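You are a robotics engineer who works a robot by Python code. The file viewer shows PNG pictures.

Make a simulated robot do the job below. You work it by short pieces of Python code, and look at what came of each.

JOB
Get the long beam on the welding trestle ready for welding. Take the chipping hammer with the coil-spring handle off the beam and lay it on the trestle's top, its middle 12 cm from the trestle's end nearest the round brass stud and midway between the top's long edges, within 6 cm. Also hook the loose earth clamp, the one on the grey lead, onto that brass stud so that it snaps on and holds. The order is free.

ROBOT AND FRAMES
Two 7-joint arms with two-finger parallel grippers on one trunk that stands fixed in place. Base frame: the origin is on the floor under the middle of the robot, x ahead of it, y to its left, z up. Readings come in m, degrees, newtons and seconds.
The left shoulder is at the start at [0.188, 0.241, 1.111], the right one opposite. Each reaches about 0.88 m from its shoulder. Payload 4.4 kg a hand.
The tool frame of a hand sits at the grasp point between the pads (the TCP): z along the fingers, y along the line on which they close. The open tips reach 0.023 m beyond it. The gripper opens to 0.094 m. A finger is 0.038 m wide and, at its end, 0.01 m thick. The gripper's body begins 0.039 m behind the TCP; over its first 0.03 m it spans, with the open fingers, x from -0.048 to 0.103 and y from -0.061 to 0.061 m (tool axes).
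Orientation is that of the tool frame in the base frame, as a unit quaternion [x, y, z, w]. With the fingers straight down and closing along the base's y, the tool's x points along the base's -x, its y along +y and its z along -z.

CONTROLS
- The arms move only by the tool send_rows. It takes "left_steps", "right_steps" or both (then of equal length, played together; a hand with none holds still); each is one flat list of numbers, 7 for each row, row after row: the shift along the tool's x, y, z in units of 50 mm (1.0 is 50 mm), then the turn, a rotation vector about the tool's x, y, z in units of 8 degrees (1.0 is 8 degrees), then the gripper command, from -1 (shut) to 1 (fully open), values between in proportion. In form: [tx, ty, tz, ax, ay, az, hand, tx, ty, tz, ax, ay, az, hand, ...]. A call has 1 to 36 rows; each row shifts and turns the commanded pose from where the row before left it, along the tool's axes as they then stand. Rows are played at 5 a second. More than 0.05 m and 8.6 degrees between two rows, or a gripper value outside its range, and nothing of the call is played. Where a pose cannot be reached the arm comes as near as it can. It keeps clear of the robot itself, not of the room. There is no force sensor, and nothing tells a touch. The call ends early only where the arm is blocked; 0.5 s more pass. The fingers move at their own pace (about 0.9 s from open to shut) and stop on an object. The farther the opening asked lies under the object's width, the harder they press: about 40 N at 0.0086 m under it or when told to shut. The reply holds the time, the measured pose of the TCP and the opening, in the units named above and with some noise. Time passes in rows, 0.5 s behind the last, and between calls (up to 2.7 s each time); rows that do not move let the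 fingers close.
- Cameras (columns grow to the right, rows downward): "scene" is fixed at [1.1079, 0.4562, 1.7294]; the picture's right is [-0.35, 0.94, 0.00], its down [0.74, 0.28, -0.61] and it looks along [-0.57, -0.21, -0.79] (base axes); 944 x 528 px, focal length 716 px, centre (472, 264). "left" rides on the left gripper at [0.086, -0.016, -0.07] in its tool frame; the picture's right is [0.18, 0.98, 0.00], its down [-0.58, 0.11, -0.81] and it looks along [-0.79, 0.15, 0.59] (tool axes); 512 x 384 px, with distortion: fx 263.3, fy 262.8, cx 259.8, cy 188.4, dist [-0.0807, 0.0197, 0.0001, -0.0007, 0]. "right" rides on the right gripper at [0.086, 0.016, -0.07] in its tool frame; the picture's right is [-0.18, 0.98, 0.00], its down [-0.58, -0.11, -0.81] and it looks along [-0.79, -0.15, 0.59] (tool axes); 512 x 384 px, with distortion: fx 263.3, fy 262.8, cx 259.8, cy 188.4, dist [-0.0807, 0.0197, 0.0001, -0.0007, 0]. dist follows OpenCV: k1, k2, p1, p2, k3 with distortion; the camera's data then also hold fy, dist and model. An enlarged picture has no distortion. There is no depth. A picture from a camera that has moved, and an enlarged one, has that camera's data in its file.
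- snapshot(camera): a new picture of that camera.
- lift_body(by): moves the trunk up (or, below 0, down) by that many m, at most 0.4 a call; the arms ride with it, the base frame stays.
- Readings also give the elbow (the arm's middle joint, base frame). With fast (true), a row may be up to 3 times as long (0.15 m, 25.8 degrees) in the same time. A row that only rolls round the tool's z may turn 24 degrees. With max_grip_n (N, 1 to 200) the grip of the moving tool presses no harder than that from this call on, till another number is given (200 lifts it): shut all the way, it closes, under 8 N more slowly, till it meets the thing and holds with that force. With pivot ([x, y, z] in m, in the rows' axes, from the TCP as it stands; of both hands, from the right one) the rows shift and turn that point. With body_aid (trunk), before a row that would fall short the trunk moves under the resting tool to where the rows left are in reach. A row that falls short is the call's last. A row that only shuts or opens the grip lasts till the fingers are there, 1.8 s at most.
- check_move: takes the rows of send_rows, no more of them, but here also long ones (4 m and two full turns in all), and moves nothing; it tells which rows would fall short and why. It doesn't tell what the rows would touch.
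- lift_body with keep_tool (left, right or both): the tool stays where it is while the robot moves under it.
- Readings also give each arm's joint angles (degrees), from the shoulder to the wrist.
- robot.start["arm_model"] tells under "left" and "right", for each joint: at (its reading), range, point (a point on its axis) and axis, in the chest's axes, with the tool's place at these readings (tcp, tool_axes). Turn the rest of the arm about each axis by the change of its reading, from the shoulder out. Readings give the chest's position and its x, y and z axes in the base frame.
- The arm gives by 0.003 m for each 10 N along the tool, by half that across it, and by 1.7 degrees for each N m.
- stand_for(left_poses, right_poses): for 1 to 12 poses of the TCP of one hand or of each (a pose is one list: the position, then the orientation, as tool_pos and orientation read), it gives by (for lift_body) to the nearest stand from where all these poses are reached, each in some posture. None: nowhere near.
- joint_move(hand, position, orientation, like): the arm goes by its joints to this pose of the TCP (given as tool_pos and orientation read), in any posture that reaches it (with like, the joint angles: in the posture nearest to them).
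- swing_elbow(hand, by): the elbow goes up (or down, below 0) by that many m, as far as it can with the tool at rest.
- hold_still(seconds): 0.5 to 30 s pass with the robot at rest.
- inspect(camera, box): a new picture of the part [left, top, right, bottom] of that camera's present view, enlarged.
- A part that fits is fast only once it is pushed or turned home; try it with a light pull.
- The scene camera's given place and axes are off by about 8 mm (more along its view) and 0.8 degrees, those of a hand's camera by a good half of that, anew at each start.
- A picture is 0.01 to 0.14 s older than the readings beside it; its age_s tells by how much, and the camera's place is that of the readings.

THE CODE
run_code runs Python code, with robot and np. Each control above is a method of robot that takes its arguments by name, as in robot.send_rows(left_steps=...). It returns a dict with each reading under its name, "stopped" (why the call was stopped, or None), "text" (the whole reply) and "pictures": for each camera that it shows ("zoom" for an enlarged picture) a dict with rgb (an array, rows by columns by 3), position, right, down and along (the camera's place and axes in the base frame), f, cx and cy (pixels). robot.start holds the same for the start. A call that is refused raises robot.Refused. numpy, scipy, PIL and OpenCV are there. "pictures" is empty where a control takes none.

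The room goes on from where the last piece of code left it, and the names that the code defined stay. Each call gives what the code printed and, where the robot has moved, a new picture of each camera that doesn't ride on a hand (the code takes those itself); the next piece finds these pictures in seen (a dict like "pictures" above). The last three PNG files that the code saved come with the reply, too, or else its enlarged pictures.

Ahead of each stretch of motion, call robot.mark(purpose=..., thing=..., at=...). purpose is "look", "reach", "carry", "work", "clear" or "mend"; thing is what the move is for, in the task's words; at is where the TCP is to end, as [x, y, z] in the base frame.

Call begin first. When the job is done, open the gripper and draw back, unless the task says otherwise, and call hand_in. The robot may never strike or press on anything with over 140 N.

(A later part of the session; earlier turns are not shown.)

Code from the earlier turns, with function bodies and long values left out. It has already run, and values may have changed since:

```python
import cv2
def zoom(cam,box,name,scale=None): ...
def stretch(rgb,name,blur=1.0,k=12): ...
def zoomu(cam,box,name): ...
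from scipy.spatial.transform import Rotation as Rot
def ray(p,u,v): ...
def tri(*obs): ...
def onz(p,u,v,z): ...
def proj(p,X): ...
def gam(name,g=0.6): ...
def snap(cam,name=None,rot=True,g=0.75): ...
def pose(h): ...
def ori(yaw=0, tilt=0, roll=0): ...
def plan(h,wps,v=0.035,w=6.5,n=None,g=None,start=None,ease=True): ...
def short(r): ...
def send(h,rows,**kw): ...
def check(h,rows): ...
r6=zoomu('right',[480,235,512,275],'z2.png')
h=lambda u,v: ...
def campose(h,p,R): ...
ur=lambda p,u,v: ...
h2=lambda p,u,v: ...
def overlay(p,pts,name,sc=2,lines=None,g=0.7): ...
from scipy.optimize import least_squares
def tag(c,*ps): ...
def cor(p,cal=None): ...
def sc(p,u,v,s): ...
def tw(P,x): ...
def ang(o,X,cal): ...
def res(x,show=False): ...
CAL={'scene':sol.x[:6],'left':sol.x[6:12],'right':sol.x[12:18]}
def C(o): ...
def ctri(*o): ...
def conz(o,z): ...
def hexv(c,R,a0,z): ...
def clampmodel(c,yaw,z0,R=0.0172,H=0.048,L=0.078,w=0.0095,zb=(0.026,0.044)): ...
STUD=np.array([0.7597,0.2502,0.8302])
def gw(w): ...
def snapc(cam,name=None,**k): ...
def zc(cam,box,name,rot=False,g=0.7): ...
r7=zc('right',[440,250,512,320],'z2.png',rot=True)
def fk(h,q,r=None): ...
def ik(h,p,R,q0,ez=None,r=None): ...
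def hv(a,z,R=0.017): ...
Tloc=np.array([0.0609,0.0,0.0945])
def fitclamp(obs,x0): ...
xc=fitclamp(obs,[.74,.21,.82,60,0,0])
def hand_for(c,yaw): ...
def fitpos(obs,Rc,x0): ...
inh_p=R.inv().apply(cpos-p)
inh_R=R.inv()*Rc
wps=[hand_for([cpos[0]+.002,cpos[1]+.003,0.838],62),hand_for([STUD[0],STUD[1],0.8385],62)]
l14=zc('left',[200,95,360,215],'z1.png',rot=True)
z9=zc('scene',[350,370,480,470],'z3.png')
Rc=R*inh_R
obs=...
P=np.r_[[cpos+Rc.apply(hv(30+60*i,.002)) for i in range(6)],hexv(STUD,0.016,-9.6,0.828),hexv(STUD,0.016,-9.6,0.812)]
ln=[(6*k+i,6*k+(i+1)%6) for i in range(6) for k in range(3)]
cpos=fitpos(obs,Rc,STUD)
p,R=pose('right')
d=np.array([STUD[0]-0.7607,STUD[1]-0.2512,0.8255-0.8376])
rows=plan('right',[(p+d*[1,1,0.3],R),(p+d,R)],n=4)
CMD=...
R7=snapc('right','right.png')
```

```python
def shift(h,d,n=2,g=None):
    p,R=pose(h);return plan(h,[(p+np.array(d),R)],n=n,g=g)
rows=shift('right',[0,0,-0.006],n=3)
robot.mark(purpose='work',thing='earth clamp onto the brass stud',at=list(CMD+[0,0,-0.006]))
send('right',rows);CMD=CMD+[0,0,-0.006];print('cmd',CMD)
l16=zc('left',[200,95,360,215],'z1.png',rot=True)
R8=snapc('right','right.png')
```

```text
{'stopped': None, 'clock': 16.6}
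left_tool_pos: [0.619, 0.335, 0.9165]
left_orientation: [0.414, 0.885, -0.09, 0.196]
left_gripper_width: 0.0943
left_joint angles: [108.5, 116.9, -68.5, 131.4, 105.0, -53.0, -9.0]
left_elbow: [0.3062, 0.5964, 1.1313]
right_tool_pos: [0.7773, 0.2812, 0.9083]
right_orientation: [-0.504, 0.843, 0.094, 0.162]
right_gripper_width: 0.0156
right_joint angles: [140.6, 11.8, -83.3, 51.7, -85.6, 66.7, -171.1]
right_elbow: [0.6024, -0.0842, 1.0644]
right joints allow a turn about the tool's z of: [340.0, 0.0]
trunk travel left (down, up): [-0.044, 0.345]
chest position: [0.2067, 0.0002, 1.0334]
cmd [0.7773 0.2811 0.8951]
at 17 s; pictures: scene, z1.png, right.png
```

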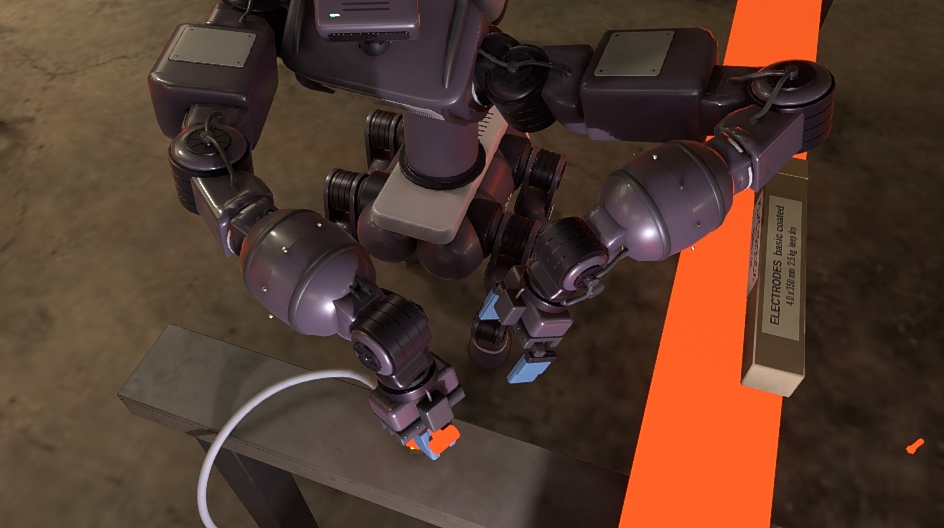

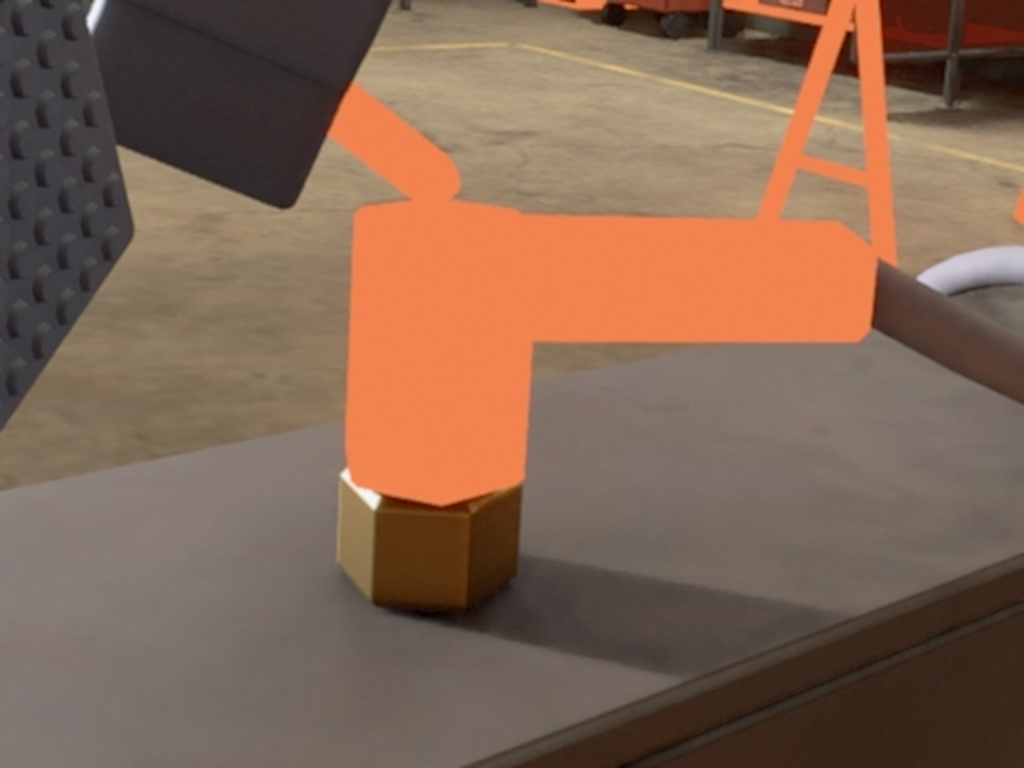

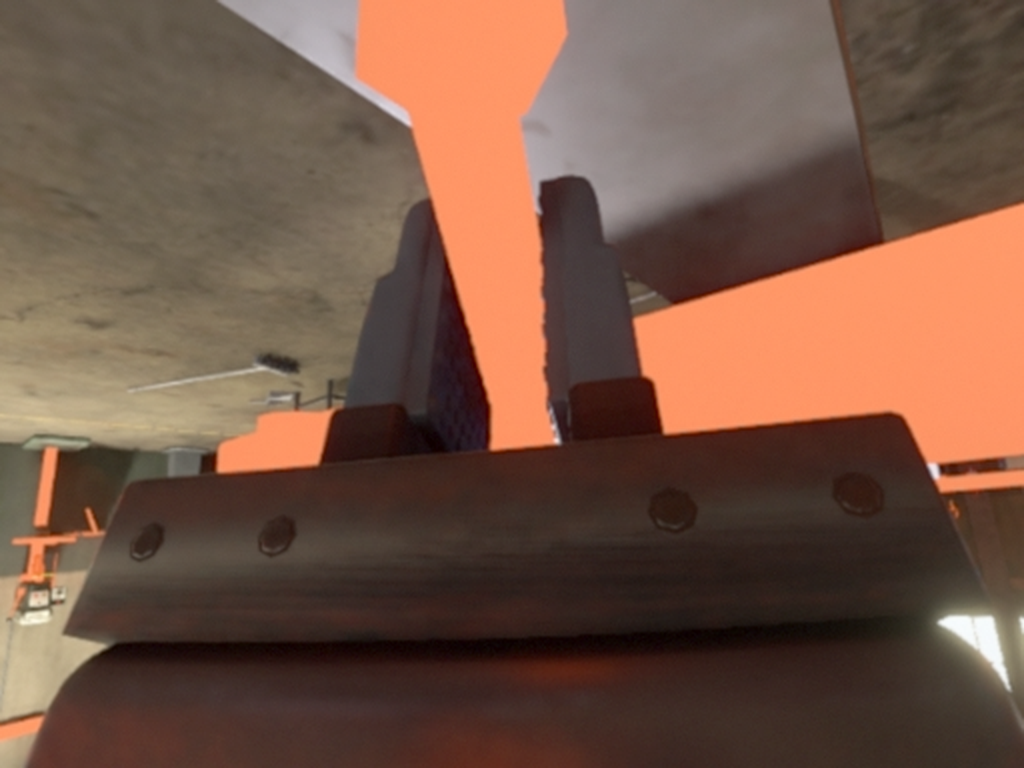

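```python
def thresh(dirv):
    p,R=pose('right');lo,hi=0.0,0.6
    for i in range(11):
        m=(lo+hi)/2
        row=[float(x) for x in R.inv().apply(np.array(dirv)*m)/0.05]+[0,0,0,-1]
        if 'every row' in robot.check_move(right_steps=row)['text']: lo=m
        else: hi=m
    return lo
u=np.array([0.6,0,0.8]);t0=(thresh(u),thresh([0,0,1]),thresh([0,0,-1]));print(t0)
rows=shift('right',[0,0,0.004],n=2)
robot.mark(purpose='work',thing='earth clamp, light pull',at=list(pose('right')[0]+[0,0,0.004]))
send('right',rows)
t1=(thresh(u),thresh([0,0,1]),thresh([0,0,-1]));print(t1)
l17=zc('left',[200,95,360,215],'z1.png',rot=True)
R9=snapc('right','right.png')
```

```text
(0.009375, 0.07265625, 0.045996093749999994)
{'stopped': None, 'clock': 17.2}
left_tool_pos: [0.6193, 0.3349, 0.9164]
left_orientation: [0.414, 0.885, -0.09, 0.196]
left_gripper_width: 0.0943
left_joint angles: [108.6, 117.0, -68.4, 131.5, 105.1, -53.1, -9.0]
left_elbow: [0.3054, 0.5935, 1.1268]
right_tool_pos: [0.7773, 0.2812, 0.9082]
right_orientation: [-0.505, 0.843, 0.094, 0.162]
right_gripper_width: 0.0156
right_joint angles: [140.8, 11.8, -83.3, 51.9, -85.6, 66.8, -171.0]
right_elbow: [0.6021, -0.083, 1.0603]
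right joints allow a turn about the tool's z of: [340.0, 0.0]
trunk travel left (down, up): [-0.044, 0.345]
chest position: [0.2072, 0.0002, 1.0329]
(0.0087890625, 0.06943359375, 0.0486328125)
at 17 s; pictures: scene, z1.png, right.png
```

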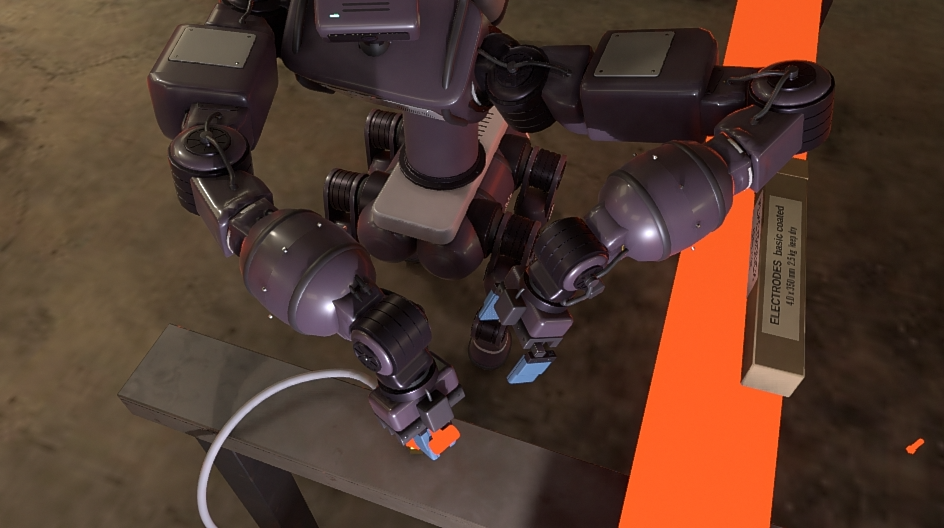

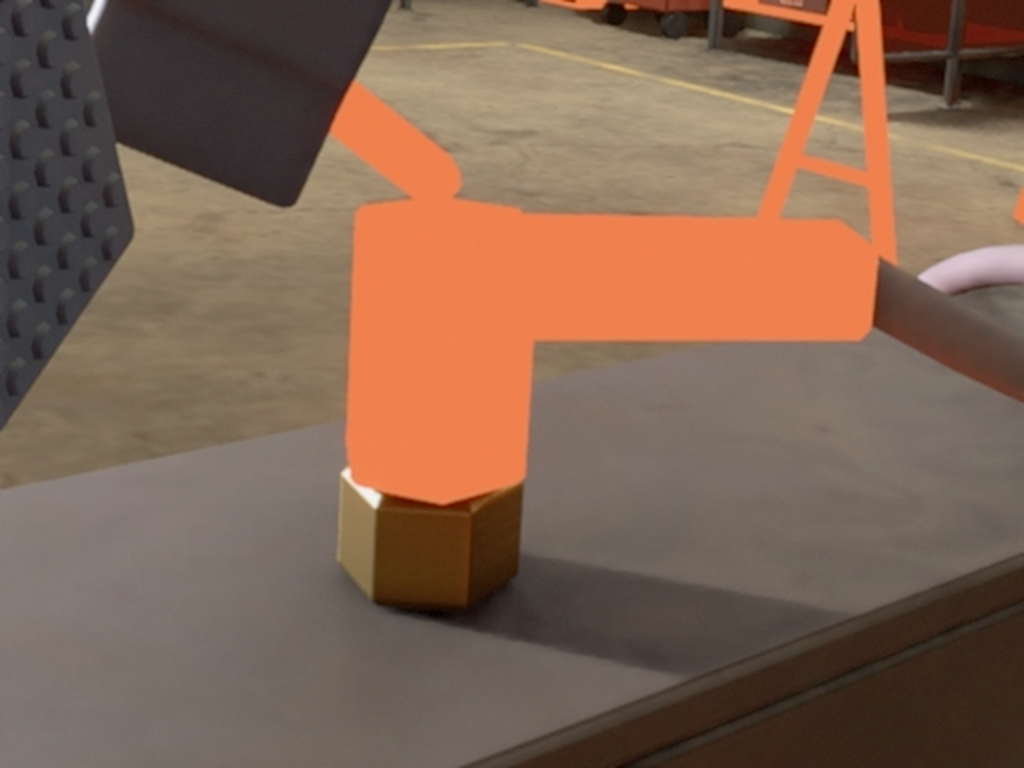

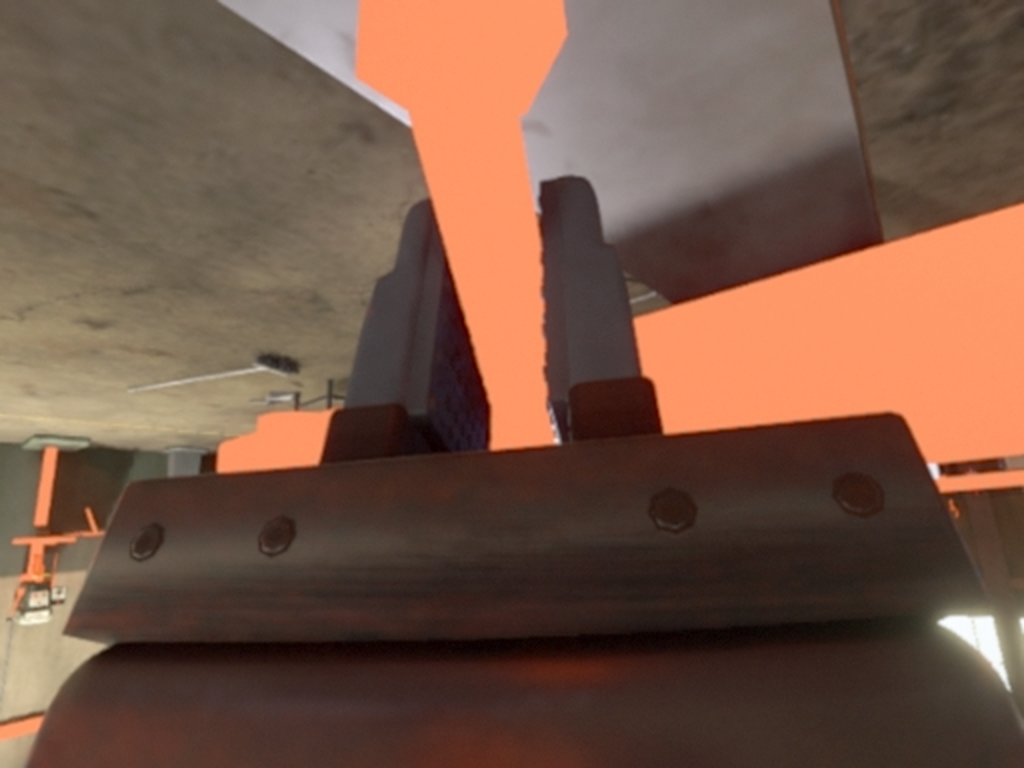

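```python
rows=shift('right',[0,0,0.013],n=4)
robot.mark(purpose='work',thing='earth clamp, light pull',at=[0.7773,0.2812,0.912])
send('right',rows)
l18=zc('left',[200,95,360,215],'z1.png',rot=True)
R10=snapc('right','right.png')
print(thresh([0,0,1]),thresh([0,0,-1]))
```

```text
{'stopped': None, 'clock': 18.3}
left_tool_pos: [0.6196, 0.3339, 0.9184]
left_orientation: [0.414, 0.885, -0.09, 0.196]
left_gripper_width: 0.0943
left_joint angles: [108.9, 117.3, -68.1, 131.6, 105.3, -53.3, -9.0]
left_elbow: [0.304, 0.593, 1.1301]
right_tool_pos: [0.7773, 0.2812, 0.9083]
right_orientation: [-0.505, 0.843, 0.094, 0.162]
right_gripper_width: 0.0156
right_joint angles: [141.0, 12.2, -83.3, 52.7, -85.8, 66.9, -170.5]
right_elbow: [0.6011, -0.0852, 1.0673]
right joints allow a turn about the tool's z of: [350.0, 0.0]
trunk travel left (down, up): [-0.044, 0.345]
chest position: [0.2093, 0.0006, 1.0325]
0.06650390625 0.060644531249999994
at 18 s; pictures: scene, z1.png, right.png
```

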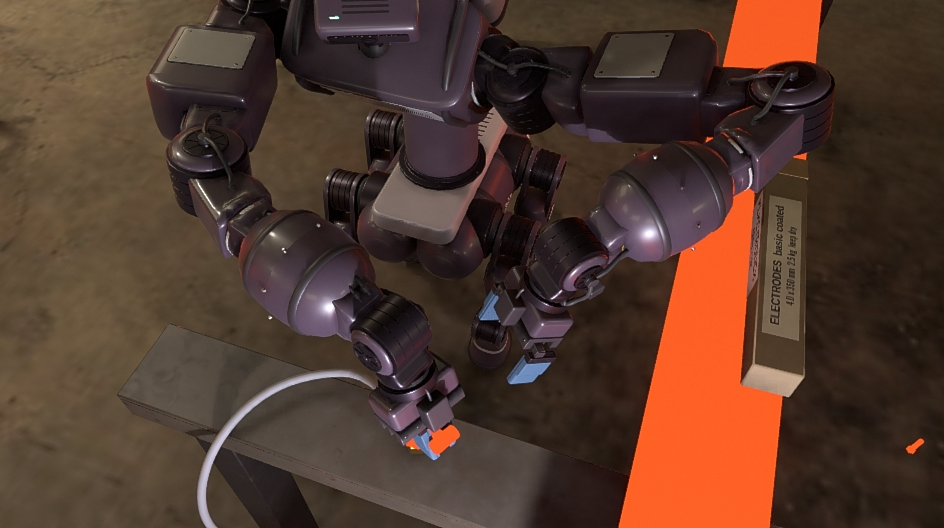

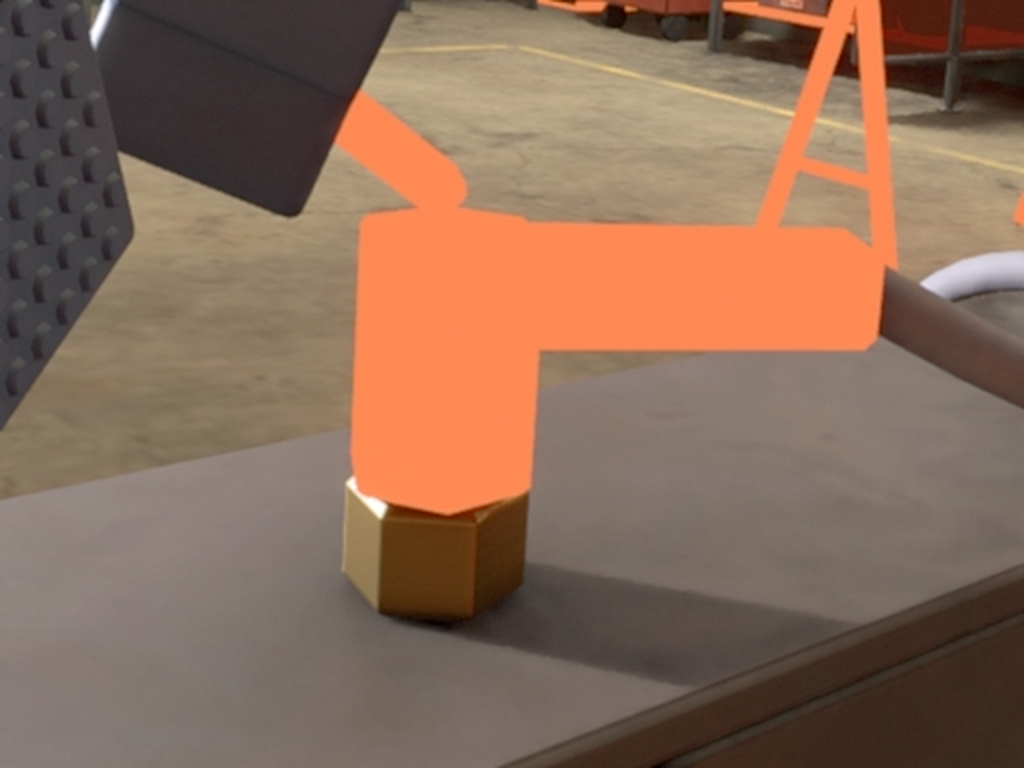

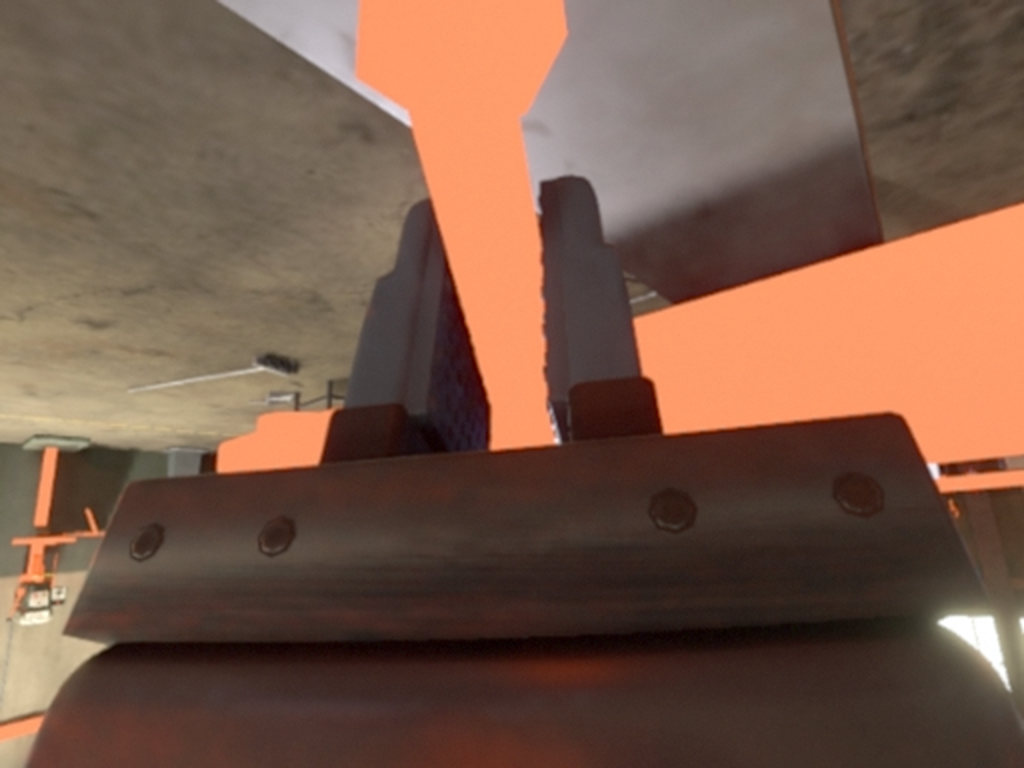

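```python
rows=shift('right',[0,0,0.003],n=2)
send('right',rows)
l19=zc('left',[200,95,360,215],'z1.png',rot=True)
R11=snapc('right','right.png')
a_=cv2.cvtColor(R7['rgb'],cv2.COLOR_RGB2GRAY).astype(np.float32)[0:140,290:450];b_=cv2.cvtColor(R11['rgb'],cv2.COLOR_RGB2GRAY).astype(np.float32)[0:140,290:450]
print(cv2.phaseCorrelate(a_,b_))
```

```text
{'stopped': None, 'clock': 18.8}
left_tool_pos: [0.6199, 0.334, 0.9185]
left_orientation: [0.414, 0.884, -0.09, 0.196]
left_gripper_width: 0.0943
left_joint angles: [108.9, 117.2, -68.2, 131.6, 105.2, -53.2, -9.0]
left_elbow: [0.3053, 0.5936, 1.1304]
right_tool_pos: [0.7773, 0.2812, 0.9083]
right_orientation: [-0.505, 0.843, 0.094, 0.162]
right_gripper_width: 0.0156
right_joint angles: [141.0, 12.2, -83.3, 52.7, -85.8, 66.8, -170.5]
right_elbow: [0.6011, -0.0852, 1.0673]
right joints allow a turn about the tool's z of: [350.0, 0.0]
trunk travel left (down, up): [-0.044, 0.345]
chest position: [0.2093, 0.0006, 1.0328]
((-0.01533902480083782, 0.07139175610582527), 0.9588771356476677)
at 19 s; pictures: scene, z1.png, right.png
```

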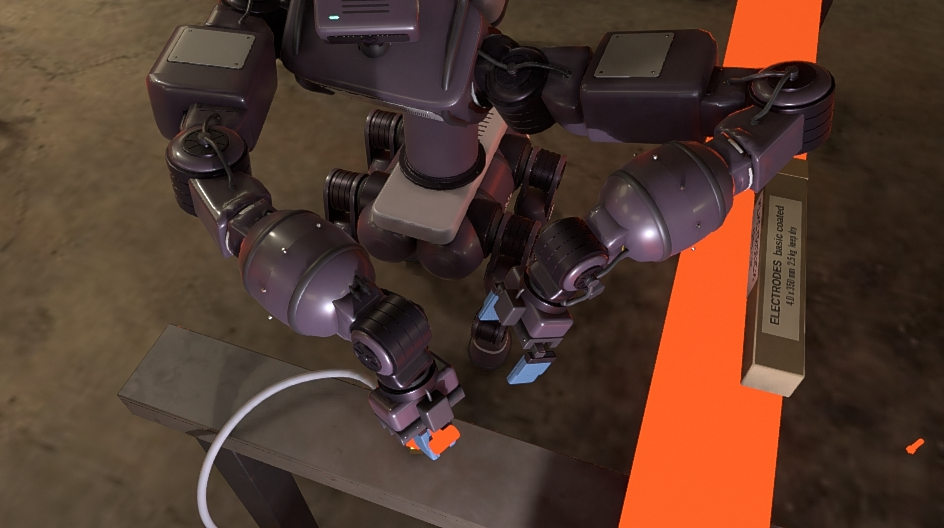

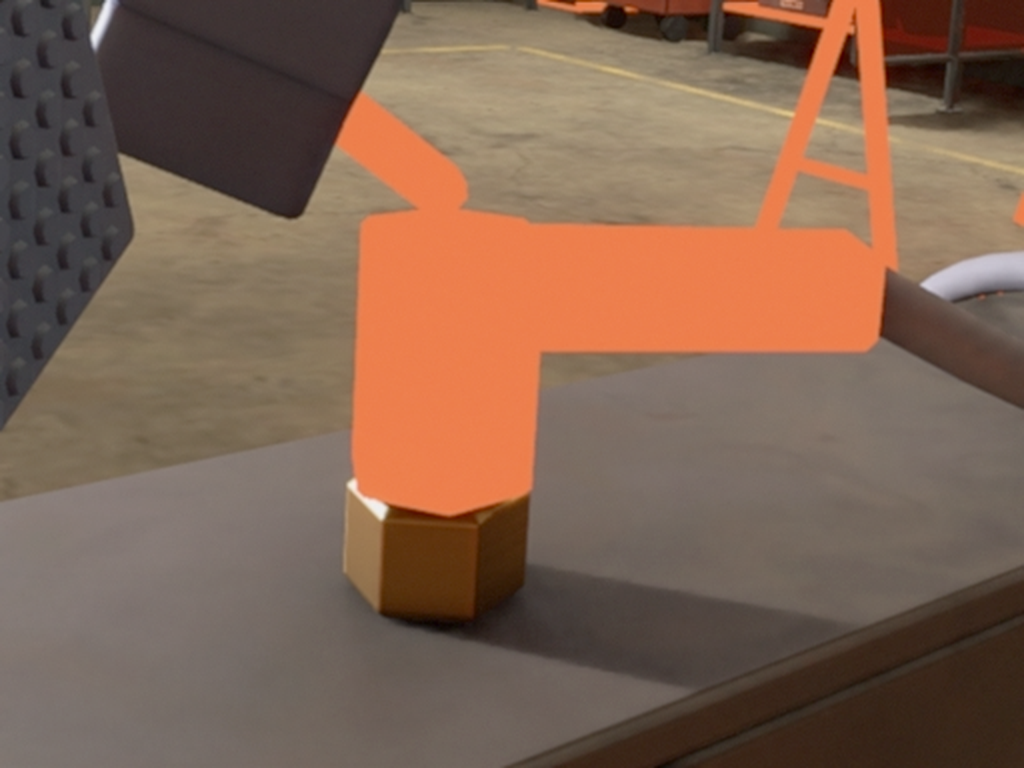

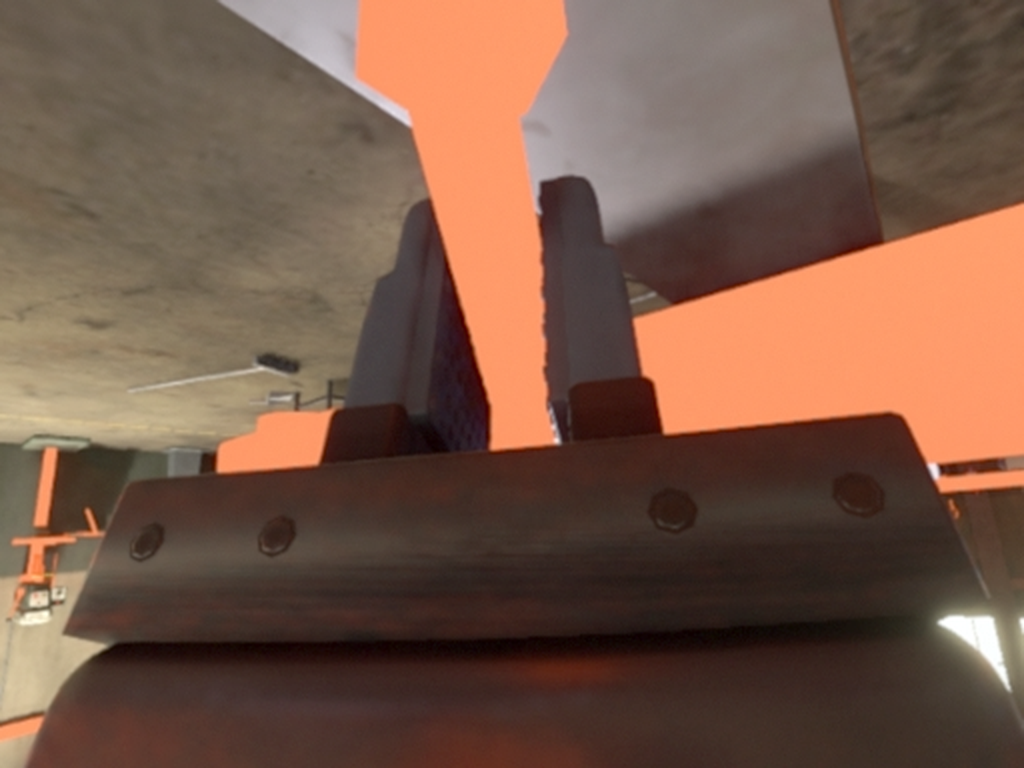

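```python
r10=zc('right',[452,212,512,258],'z1.png',rot=True)
for nm,p_,pts in [('r6',r6,[(600,380),(660,385),(810,357),(806,346),(828,342),(1023,308),(1023,320),(908,447),(1023,428),(893,528),(718,588),(190,570)]),('r7',r7,None)]:
    if pts:
        for uv in pts:
            o,d=ray(*C(h2(p_,*uv)));print(nm,uv,[ (o+d*(y-o[1])/d[1]).round(3) for y in (0.6,0.67)])
for uv in [(0,233),(296,240),(0,310),(330,313),(0,367),(362,366)]:
    o,d=ray(*C(ur(r7,*uv)));print('r7',uv,[ (o+d*(y-o[1])/d[1]).round(3) for y in (0.54,0.6,0.67)])
```

```text
r6 (600, 380) [array([0.739, 0.6  , 0.939]), array([0.767, 0.67 , 0.929])]
r6 (660, 385) [array([0.735, 0.6  , 0.94 ]), array([0.762, 0.67 , 0.931])]
r6 (810, 357) [array([0.724, 0.6  , 0.94 ]), array([0.75, 0.67, 0.93])]
r6 (806, 346) [array([0.724, 0.6  , 0.939]), array([0.75 , 0.67 , 0.929])]
r6 (828, 342) [array([0.723, 0.6  , 0.939]), array([0.748, 0.67 , 0.929])]
r6 (1023, 308) [array([0.71 , 0.6  , 0.939]), array([0.734, 0.67 , 0.929])]
r6 (1023, 320) [array([0.71, 0.6 , 0.94]), array([0.734, 0.67 , 0.93 ])]
r6 (908, 447) [array([0.721, 0.6  , 0.948]), array([0.746, 0.67 , 0.939])]
r6 (1023, 428) [array([0.713, 0.6  , 0.948]), array([0.738, 0.67 , 0.939])]
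r6 (893, 528) [array([0.724, 0.6  , 0.954]), array([0.75 , 0.67 , 0.946])]
r6 (718, 588) [array([0.737, 0.6  , 0.956]), array([0.765, 0.67 , 0.949])]
r6 (190, 570) [array([0.774, 0.6  , 0.949]), array([0.807, 0.67 , 0.941])]
r7 (0, 233) [array([0.685, 0.54 , 0.941]), array([0.684, 0.6  , 0.947]), array([0.683, 0.67 , 0.955])]
r7 (296, 240) [array([0.708, 0.54 , 0.941]), array([0.71 , 0.6  , 0.947]), array([0.713, 0.67 , 0.955])]
r7 (0, 310) [array([0.683, 0.54 , 0.933]), array([0.681, 0.6  , 0.939]), array([0.68 , 0.67 , 0.946])]
r7 (330, 313) [array([0.708, 0.54 , 0.933]), array([0.711, 0.6  , 0.939]), array([0.714, 0.67 , 0.946])]
r7 (0, 367) [array([0.681, 0.54 , 0.928]), array([0.68 , 0.6  , 0.933]), array([0.678, 0.67 , 0.938])]
r7 (362, 366) [array([0.71 , 0.54 , 0.928]), array([0.712, 0.6  , 0.933]), array([0.716, 0.67 , 0.938])]
at 19 s; pictures: z1.png
```

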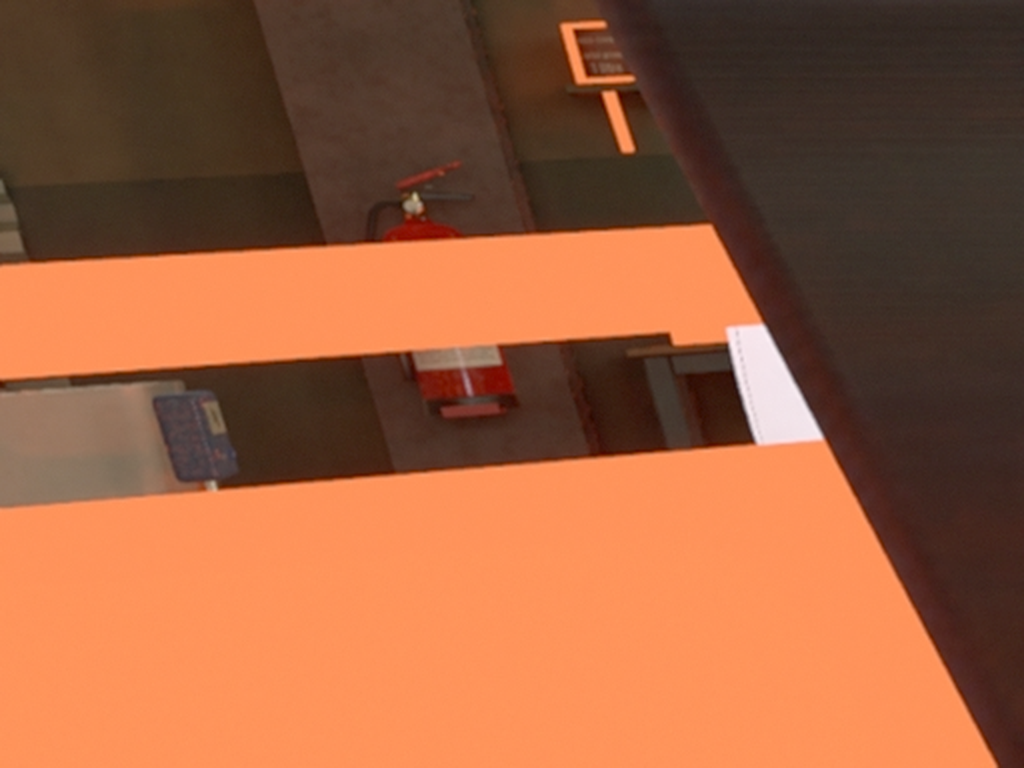

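```python
p,R=pose('right');zt_=R.apply([0,0,1])
def rplan(park,Rp):
    up=p-0.06*zt_
    return plan('right',[(up,R),(up+[-0.07,-0.10,0.04],ori(60,24)),(park,Rp)],v=0.04,g=1.0)
for park,yaw,t in [([0.58,-0.20,1.0],72,30),([0.57,-0.16,1.0],72,30),([0.60,-0.22,0.99],66,30),([0.55,-0.2,0.98],75,30)]:
    print(park,yaw);check('right',rplan(park,ori(yaw,t)))
    c_=campose('right',park,ori(yaw,t));print(proj(c_,[[0.6,0.6,0.95],[1.0,0.6,0.95],[0.77,-0.06,0.82]]).round())
```

```text
[0.58, -0.2, 1.0] 72
17 rows: every row is in reach
[[366. 188.]
 [257. 202.]
 [169.  77.]]
[0.57, -0.16, 1.0] 72
16 rows: every row is in reach
[[362. 188.]
 [250. 202.]
 [139.  66.]]
[0.6, -0.22, 0.99] 66
17 rows: every row is in reach
[[402. 187.]
 [289. 202.]
 [209.  86.]]
[0.55, -0.2, 0.98] 75
17 rows: every row is in reach
[[344. 197.]
 [238. 209.]
 [143.  96.]]
at 19 s; pictures: scene
```

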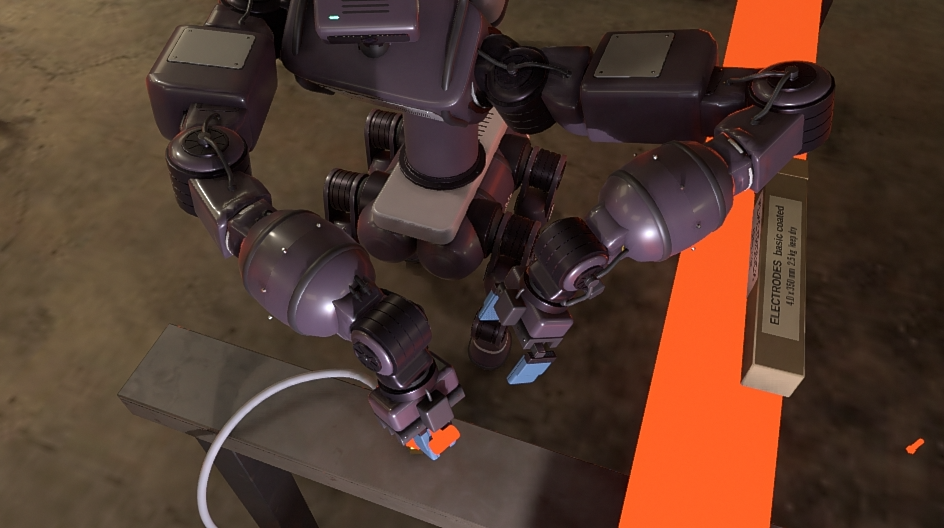

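```python
park=[0.58,-0.20,0.99]
r1_=shift('right',[0,0,-0.006],n=1)
back=rplan(park,ori(72,32))
robot.mark(purpose='clear',thing='earth clamp',at=park)
rows=r1_+[0,0,0,0,0,0,1.0]+back
if 'every row' in check('right',rows): send('right',rows)
l20=zc('left',[180,95,370,235],'z1.png',rot=True)
R12=snapc('right','right.png')
r11=zc('right',[240,160,380,235],'z2.png',rot=True)
```

```text
19 rows: right hand would fall short: row 19 (row 19: joint 6, 7 at its end (1 is at the shoulder); short by 0.008 m and 0.0 degrees; another posture of the arm reaches the last pose; with body_aid the robot looks for a place from which the rows are in reach)
at 19 s; pictures: scene, z1.png, right.png, z2.png
```

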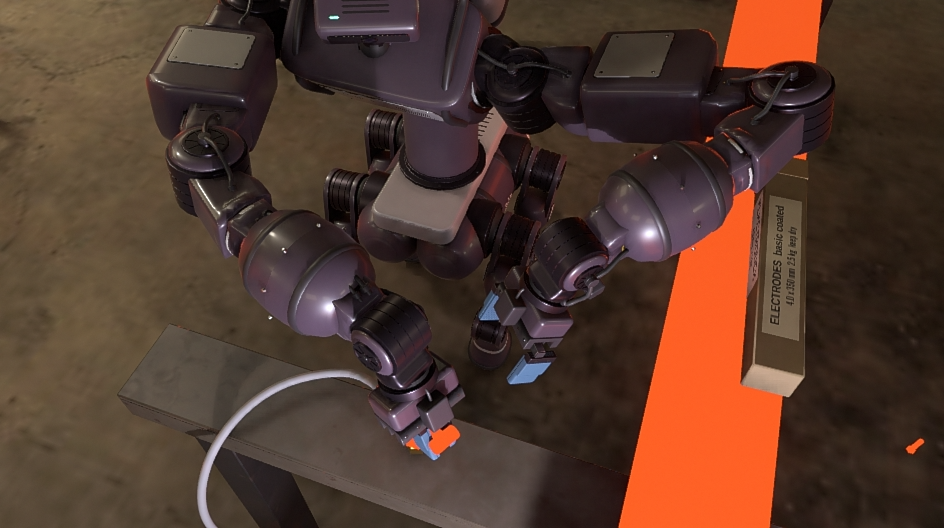

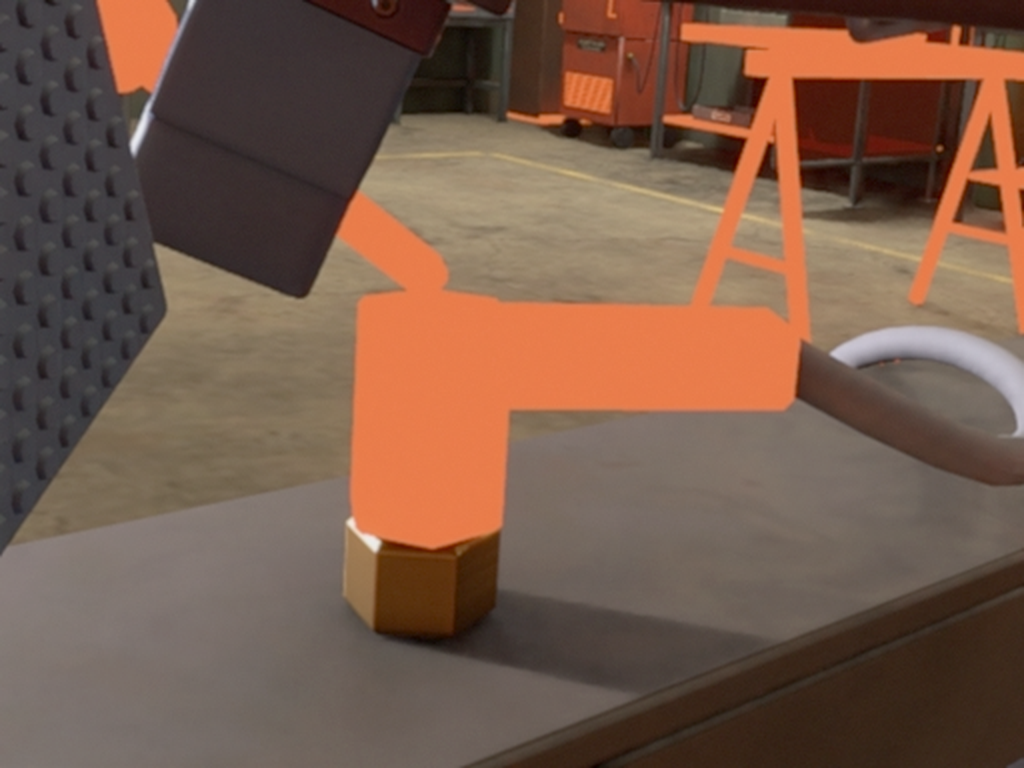

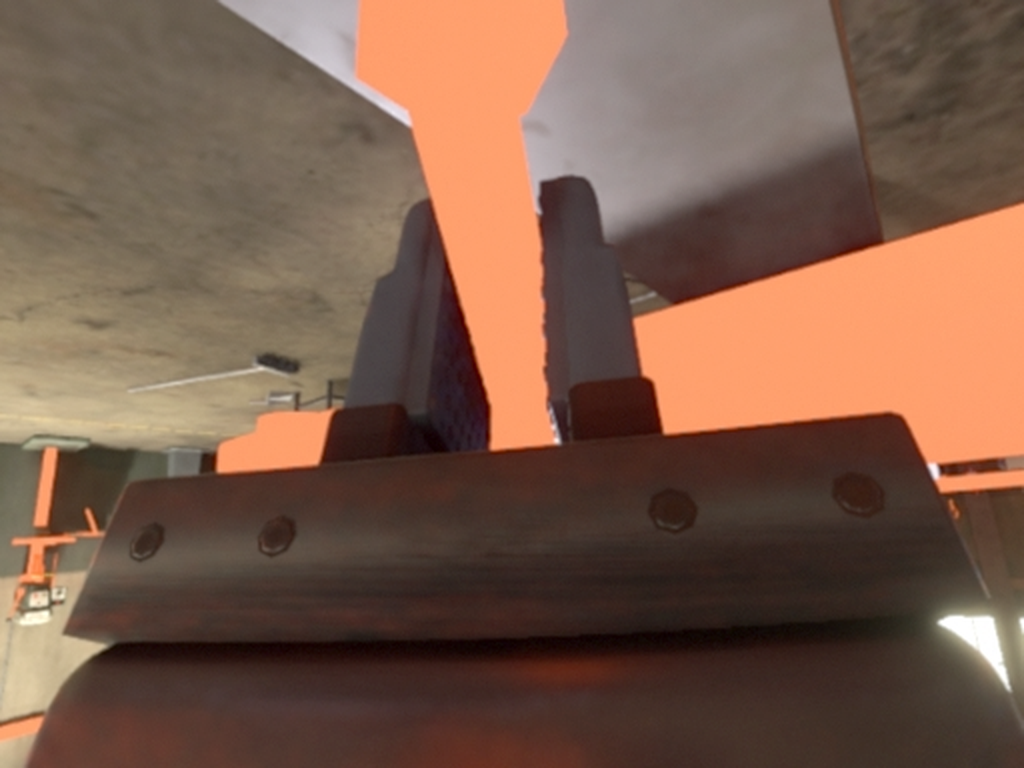

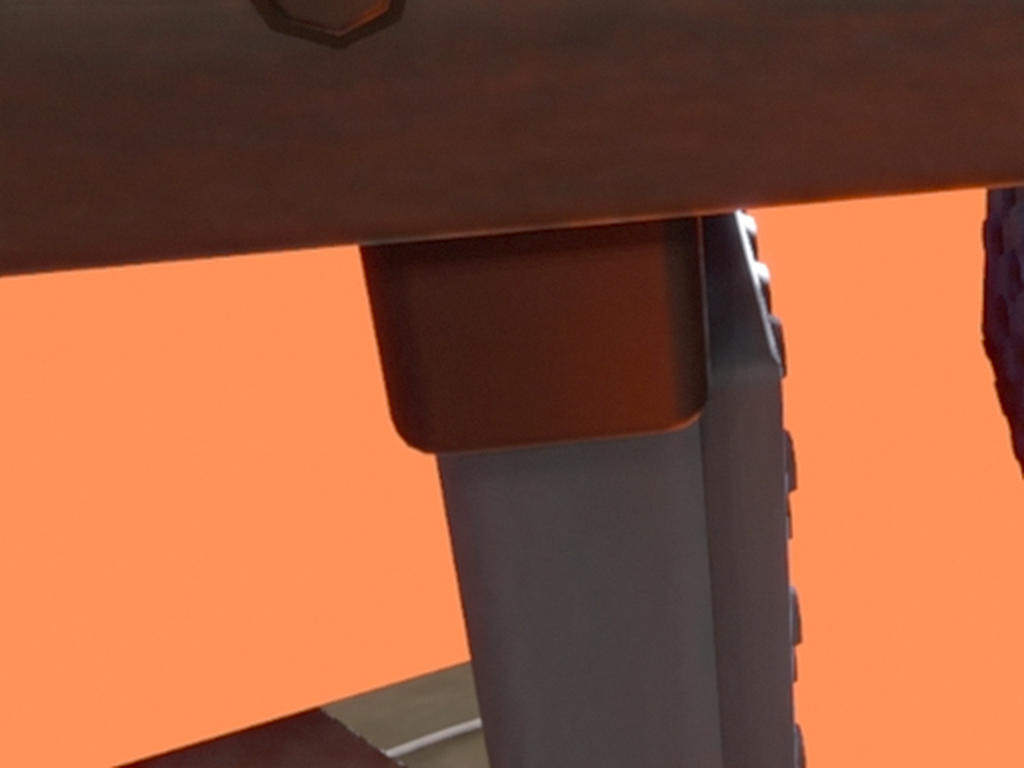

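```python
for park,yaw,t in [([0.565,-0.17,0.99],70,30),([0.56,-0.16,0.99],68,30)]:
    rows=r1_+[0,0,0,0,0,0,1.0]+rplan(park,ori(yaw,t))
    if 'every row' in check('right',rows):
        robot.mark(purpose='clear',thing='earth clamp',at=park)
        send('right',rows);break
l20=zc('left',[180,95,370,235],'z1.png',rot=True)
R12=snapc('right','right.png')
r11=zc('right',[240,160,380,235],'z2.png',rot=True)
```

```text
18 rows: every row is in reach
{'stopped': None, 'clock': 24.7}
left_tool_pos: [0.6197, 0.3346, 0.9155]
left_orientation: [0.414, 0.885, -0.09, 0.195]
left_gripper_width: 0.0943
left_joint angles: [107.9, 116.3, -69.1, 131.2, 104.5, -52.6, -8.9]
left_elbow: [0.3074, 0.5939, 1.1323]
right_tool_pos: [0.5655, -0.1693, 0.9919]
right_orientation: [-0.554, 0.791, 0.151, 0.211]
right_gripper_width: 0.0936
right_joint angles: [92.3, 89.1, -24.3, 139.8, -75.6, 74.4, -172.5]
right_elbow: [0.4373, -0.5644, 1.0391]
right joints allow a turn about the tool's z of: [340.0, 0.0]
trunk travel left (down, up): [-0.044, 0.345]
chest position: [0.2055, -0.0002, 1.0359]
at 25 s; pictures: scene, z1.png, right.png, z2.png
```

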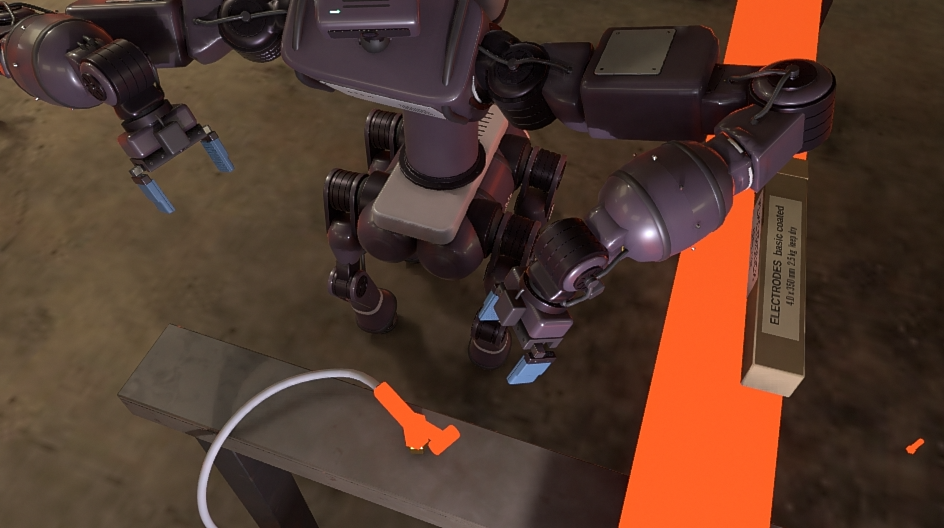

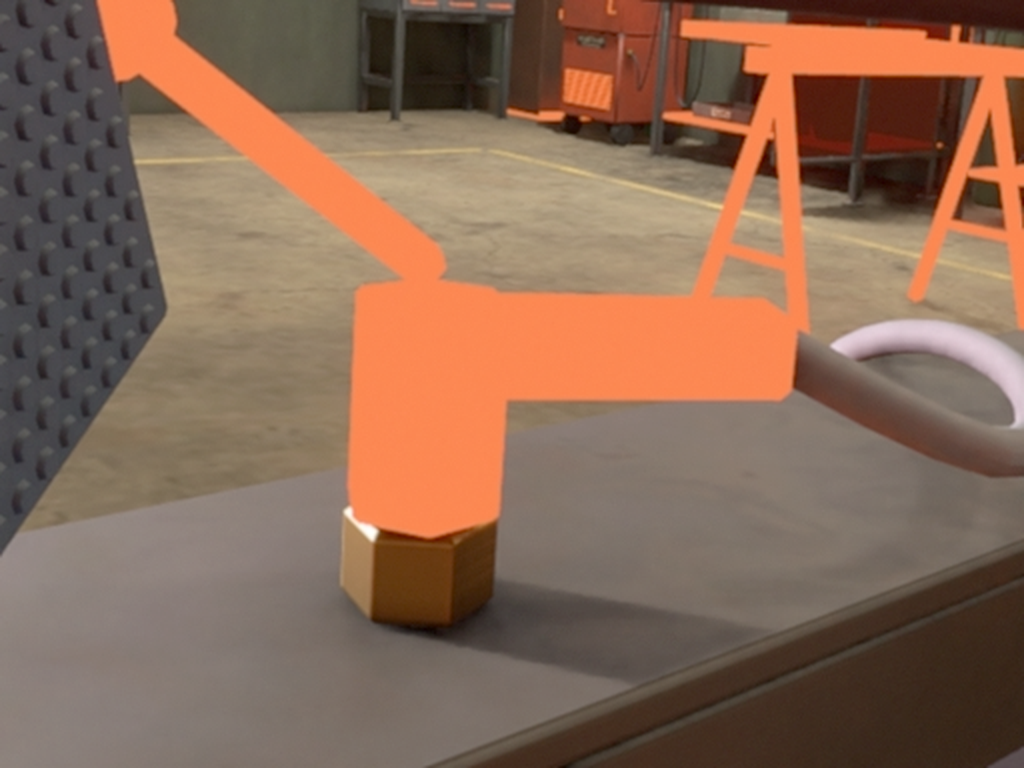

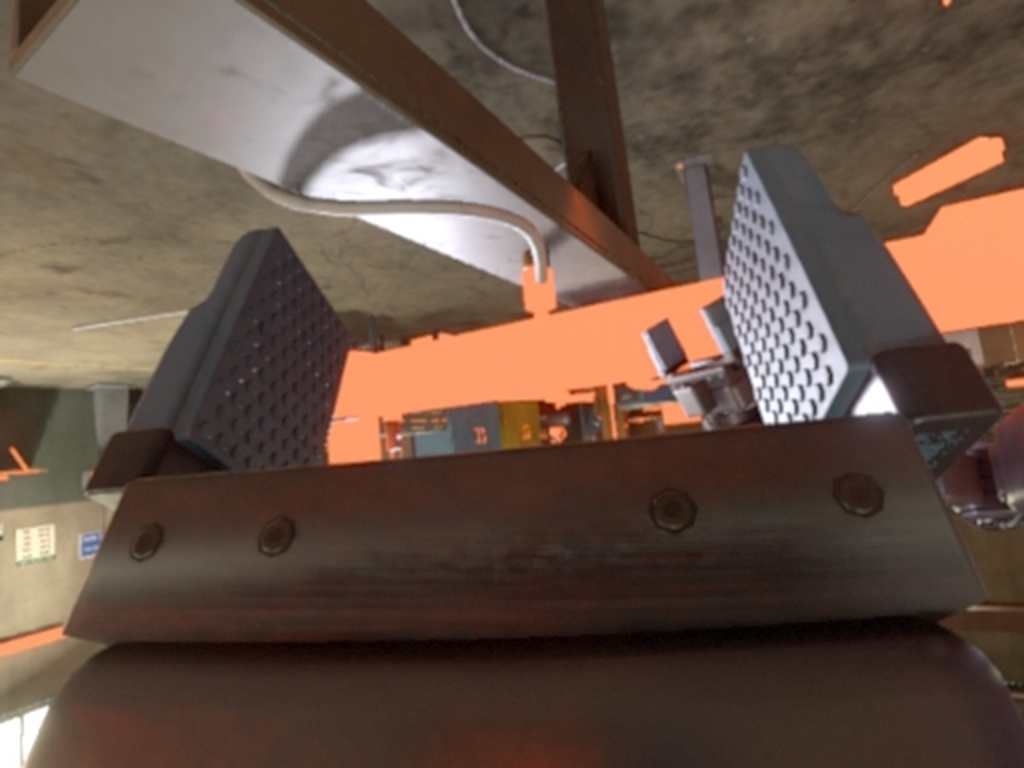

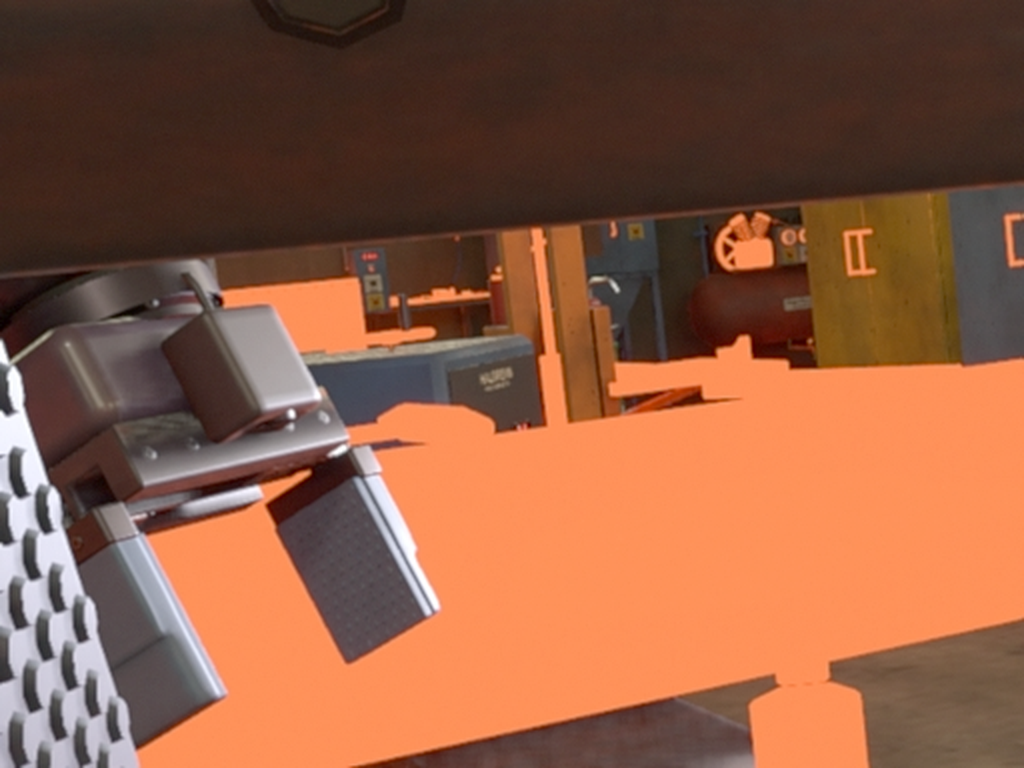

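```python
r12=zc('right',[305,178,345,208],'z1.png',rot=True)
r13=zc('right',[255,180,315,215],'z2.png',rot=True)
for uv in [(345,432),(378,424),(395,405),(465,407),(493,422),(495,433),(612,385),(790,362),(1000,360)]:
    o,d=ray(*C(ur(r11,*uv)));print(uv,[ (o+d*(y-o[1])/d[1]).round(3) for y in (0.56,0.6,0.67)])
```

```text
(345, 432) [array([0.706, 0.56 , 0.952]), array([0.715, 0.6  , 0.949]), array([0.731, 0.67 , 0.943])]
(378, 424) [array([0.72 , 0.56 , 0.953]), array([0.73, 0.6 , 0.95]), array([0.747, 0.67 , 0.945])]
(395, 405) [array([0.728, 0.56 , 0.96 ]), array([0.739, 0.6  , 0.958]), array([0.757, 0.67 , 0.953])]
(465, 407) [array([0.759, 0.56 , 0.956]), array([0.771, 0.6  , 0.953]), array([0.791, 0.67 , 0.948])]
(493, 422) [array([0.771, 0.56 , 0.948]), array([0.783, 0.6  , 0.944]), array([0.805, 0.67 , 0.939])]
(495, 433) [array([0.771, 0.56 , 0.943]), array([0.783, 0.6  , 0.939]), array([0.805, 0.67 , 0.933])]
(612, 385) [array([0.828, 0.56 , 0.957]), array([0.843, 0.6  , 0.954]), array([0.87, 0.67, 0.95])]
(790, 362) [array([0.92 , 0.56 , 0.957]), array([0.939, 0.6  , 0.954]), array([0.974, 0.67 , 0.95 ])]
(1000, 360) [array([1.039, 0.56 , 0.945]), array([1.064, 0.6  , 0.941]), array([1.109, 0.67 , 0.935])]
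at 25 s; pictures: z1.png, z2.png
```

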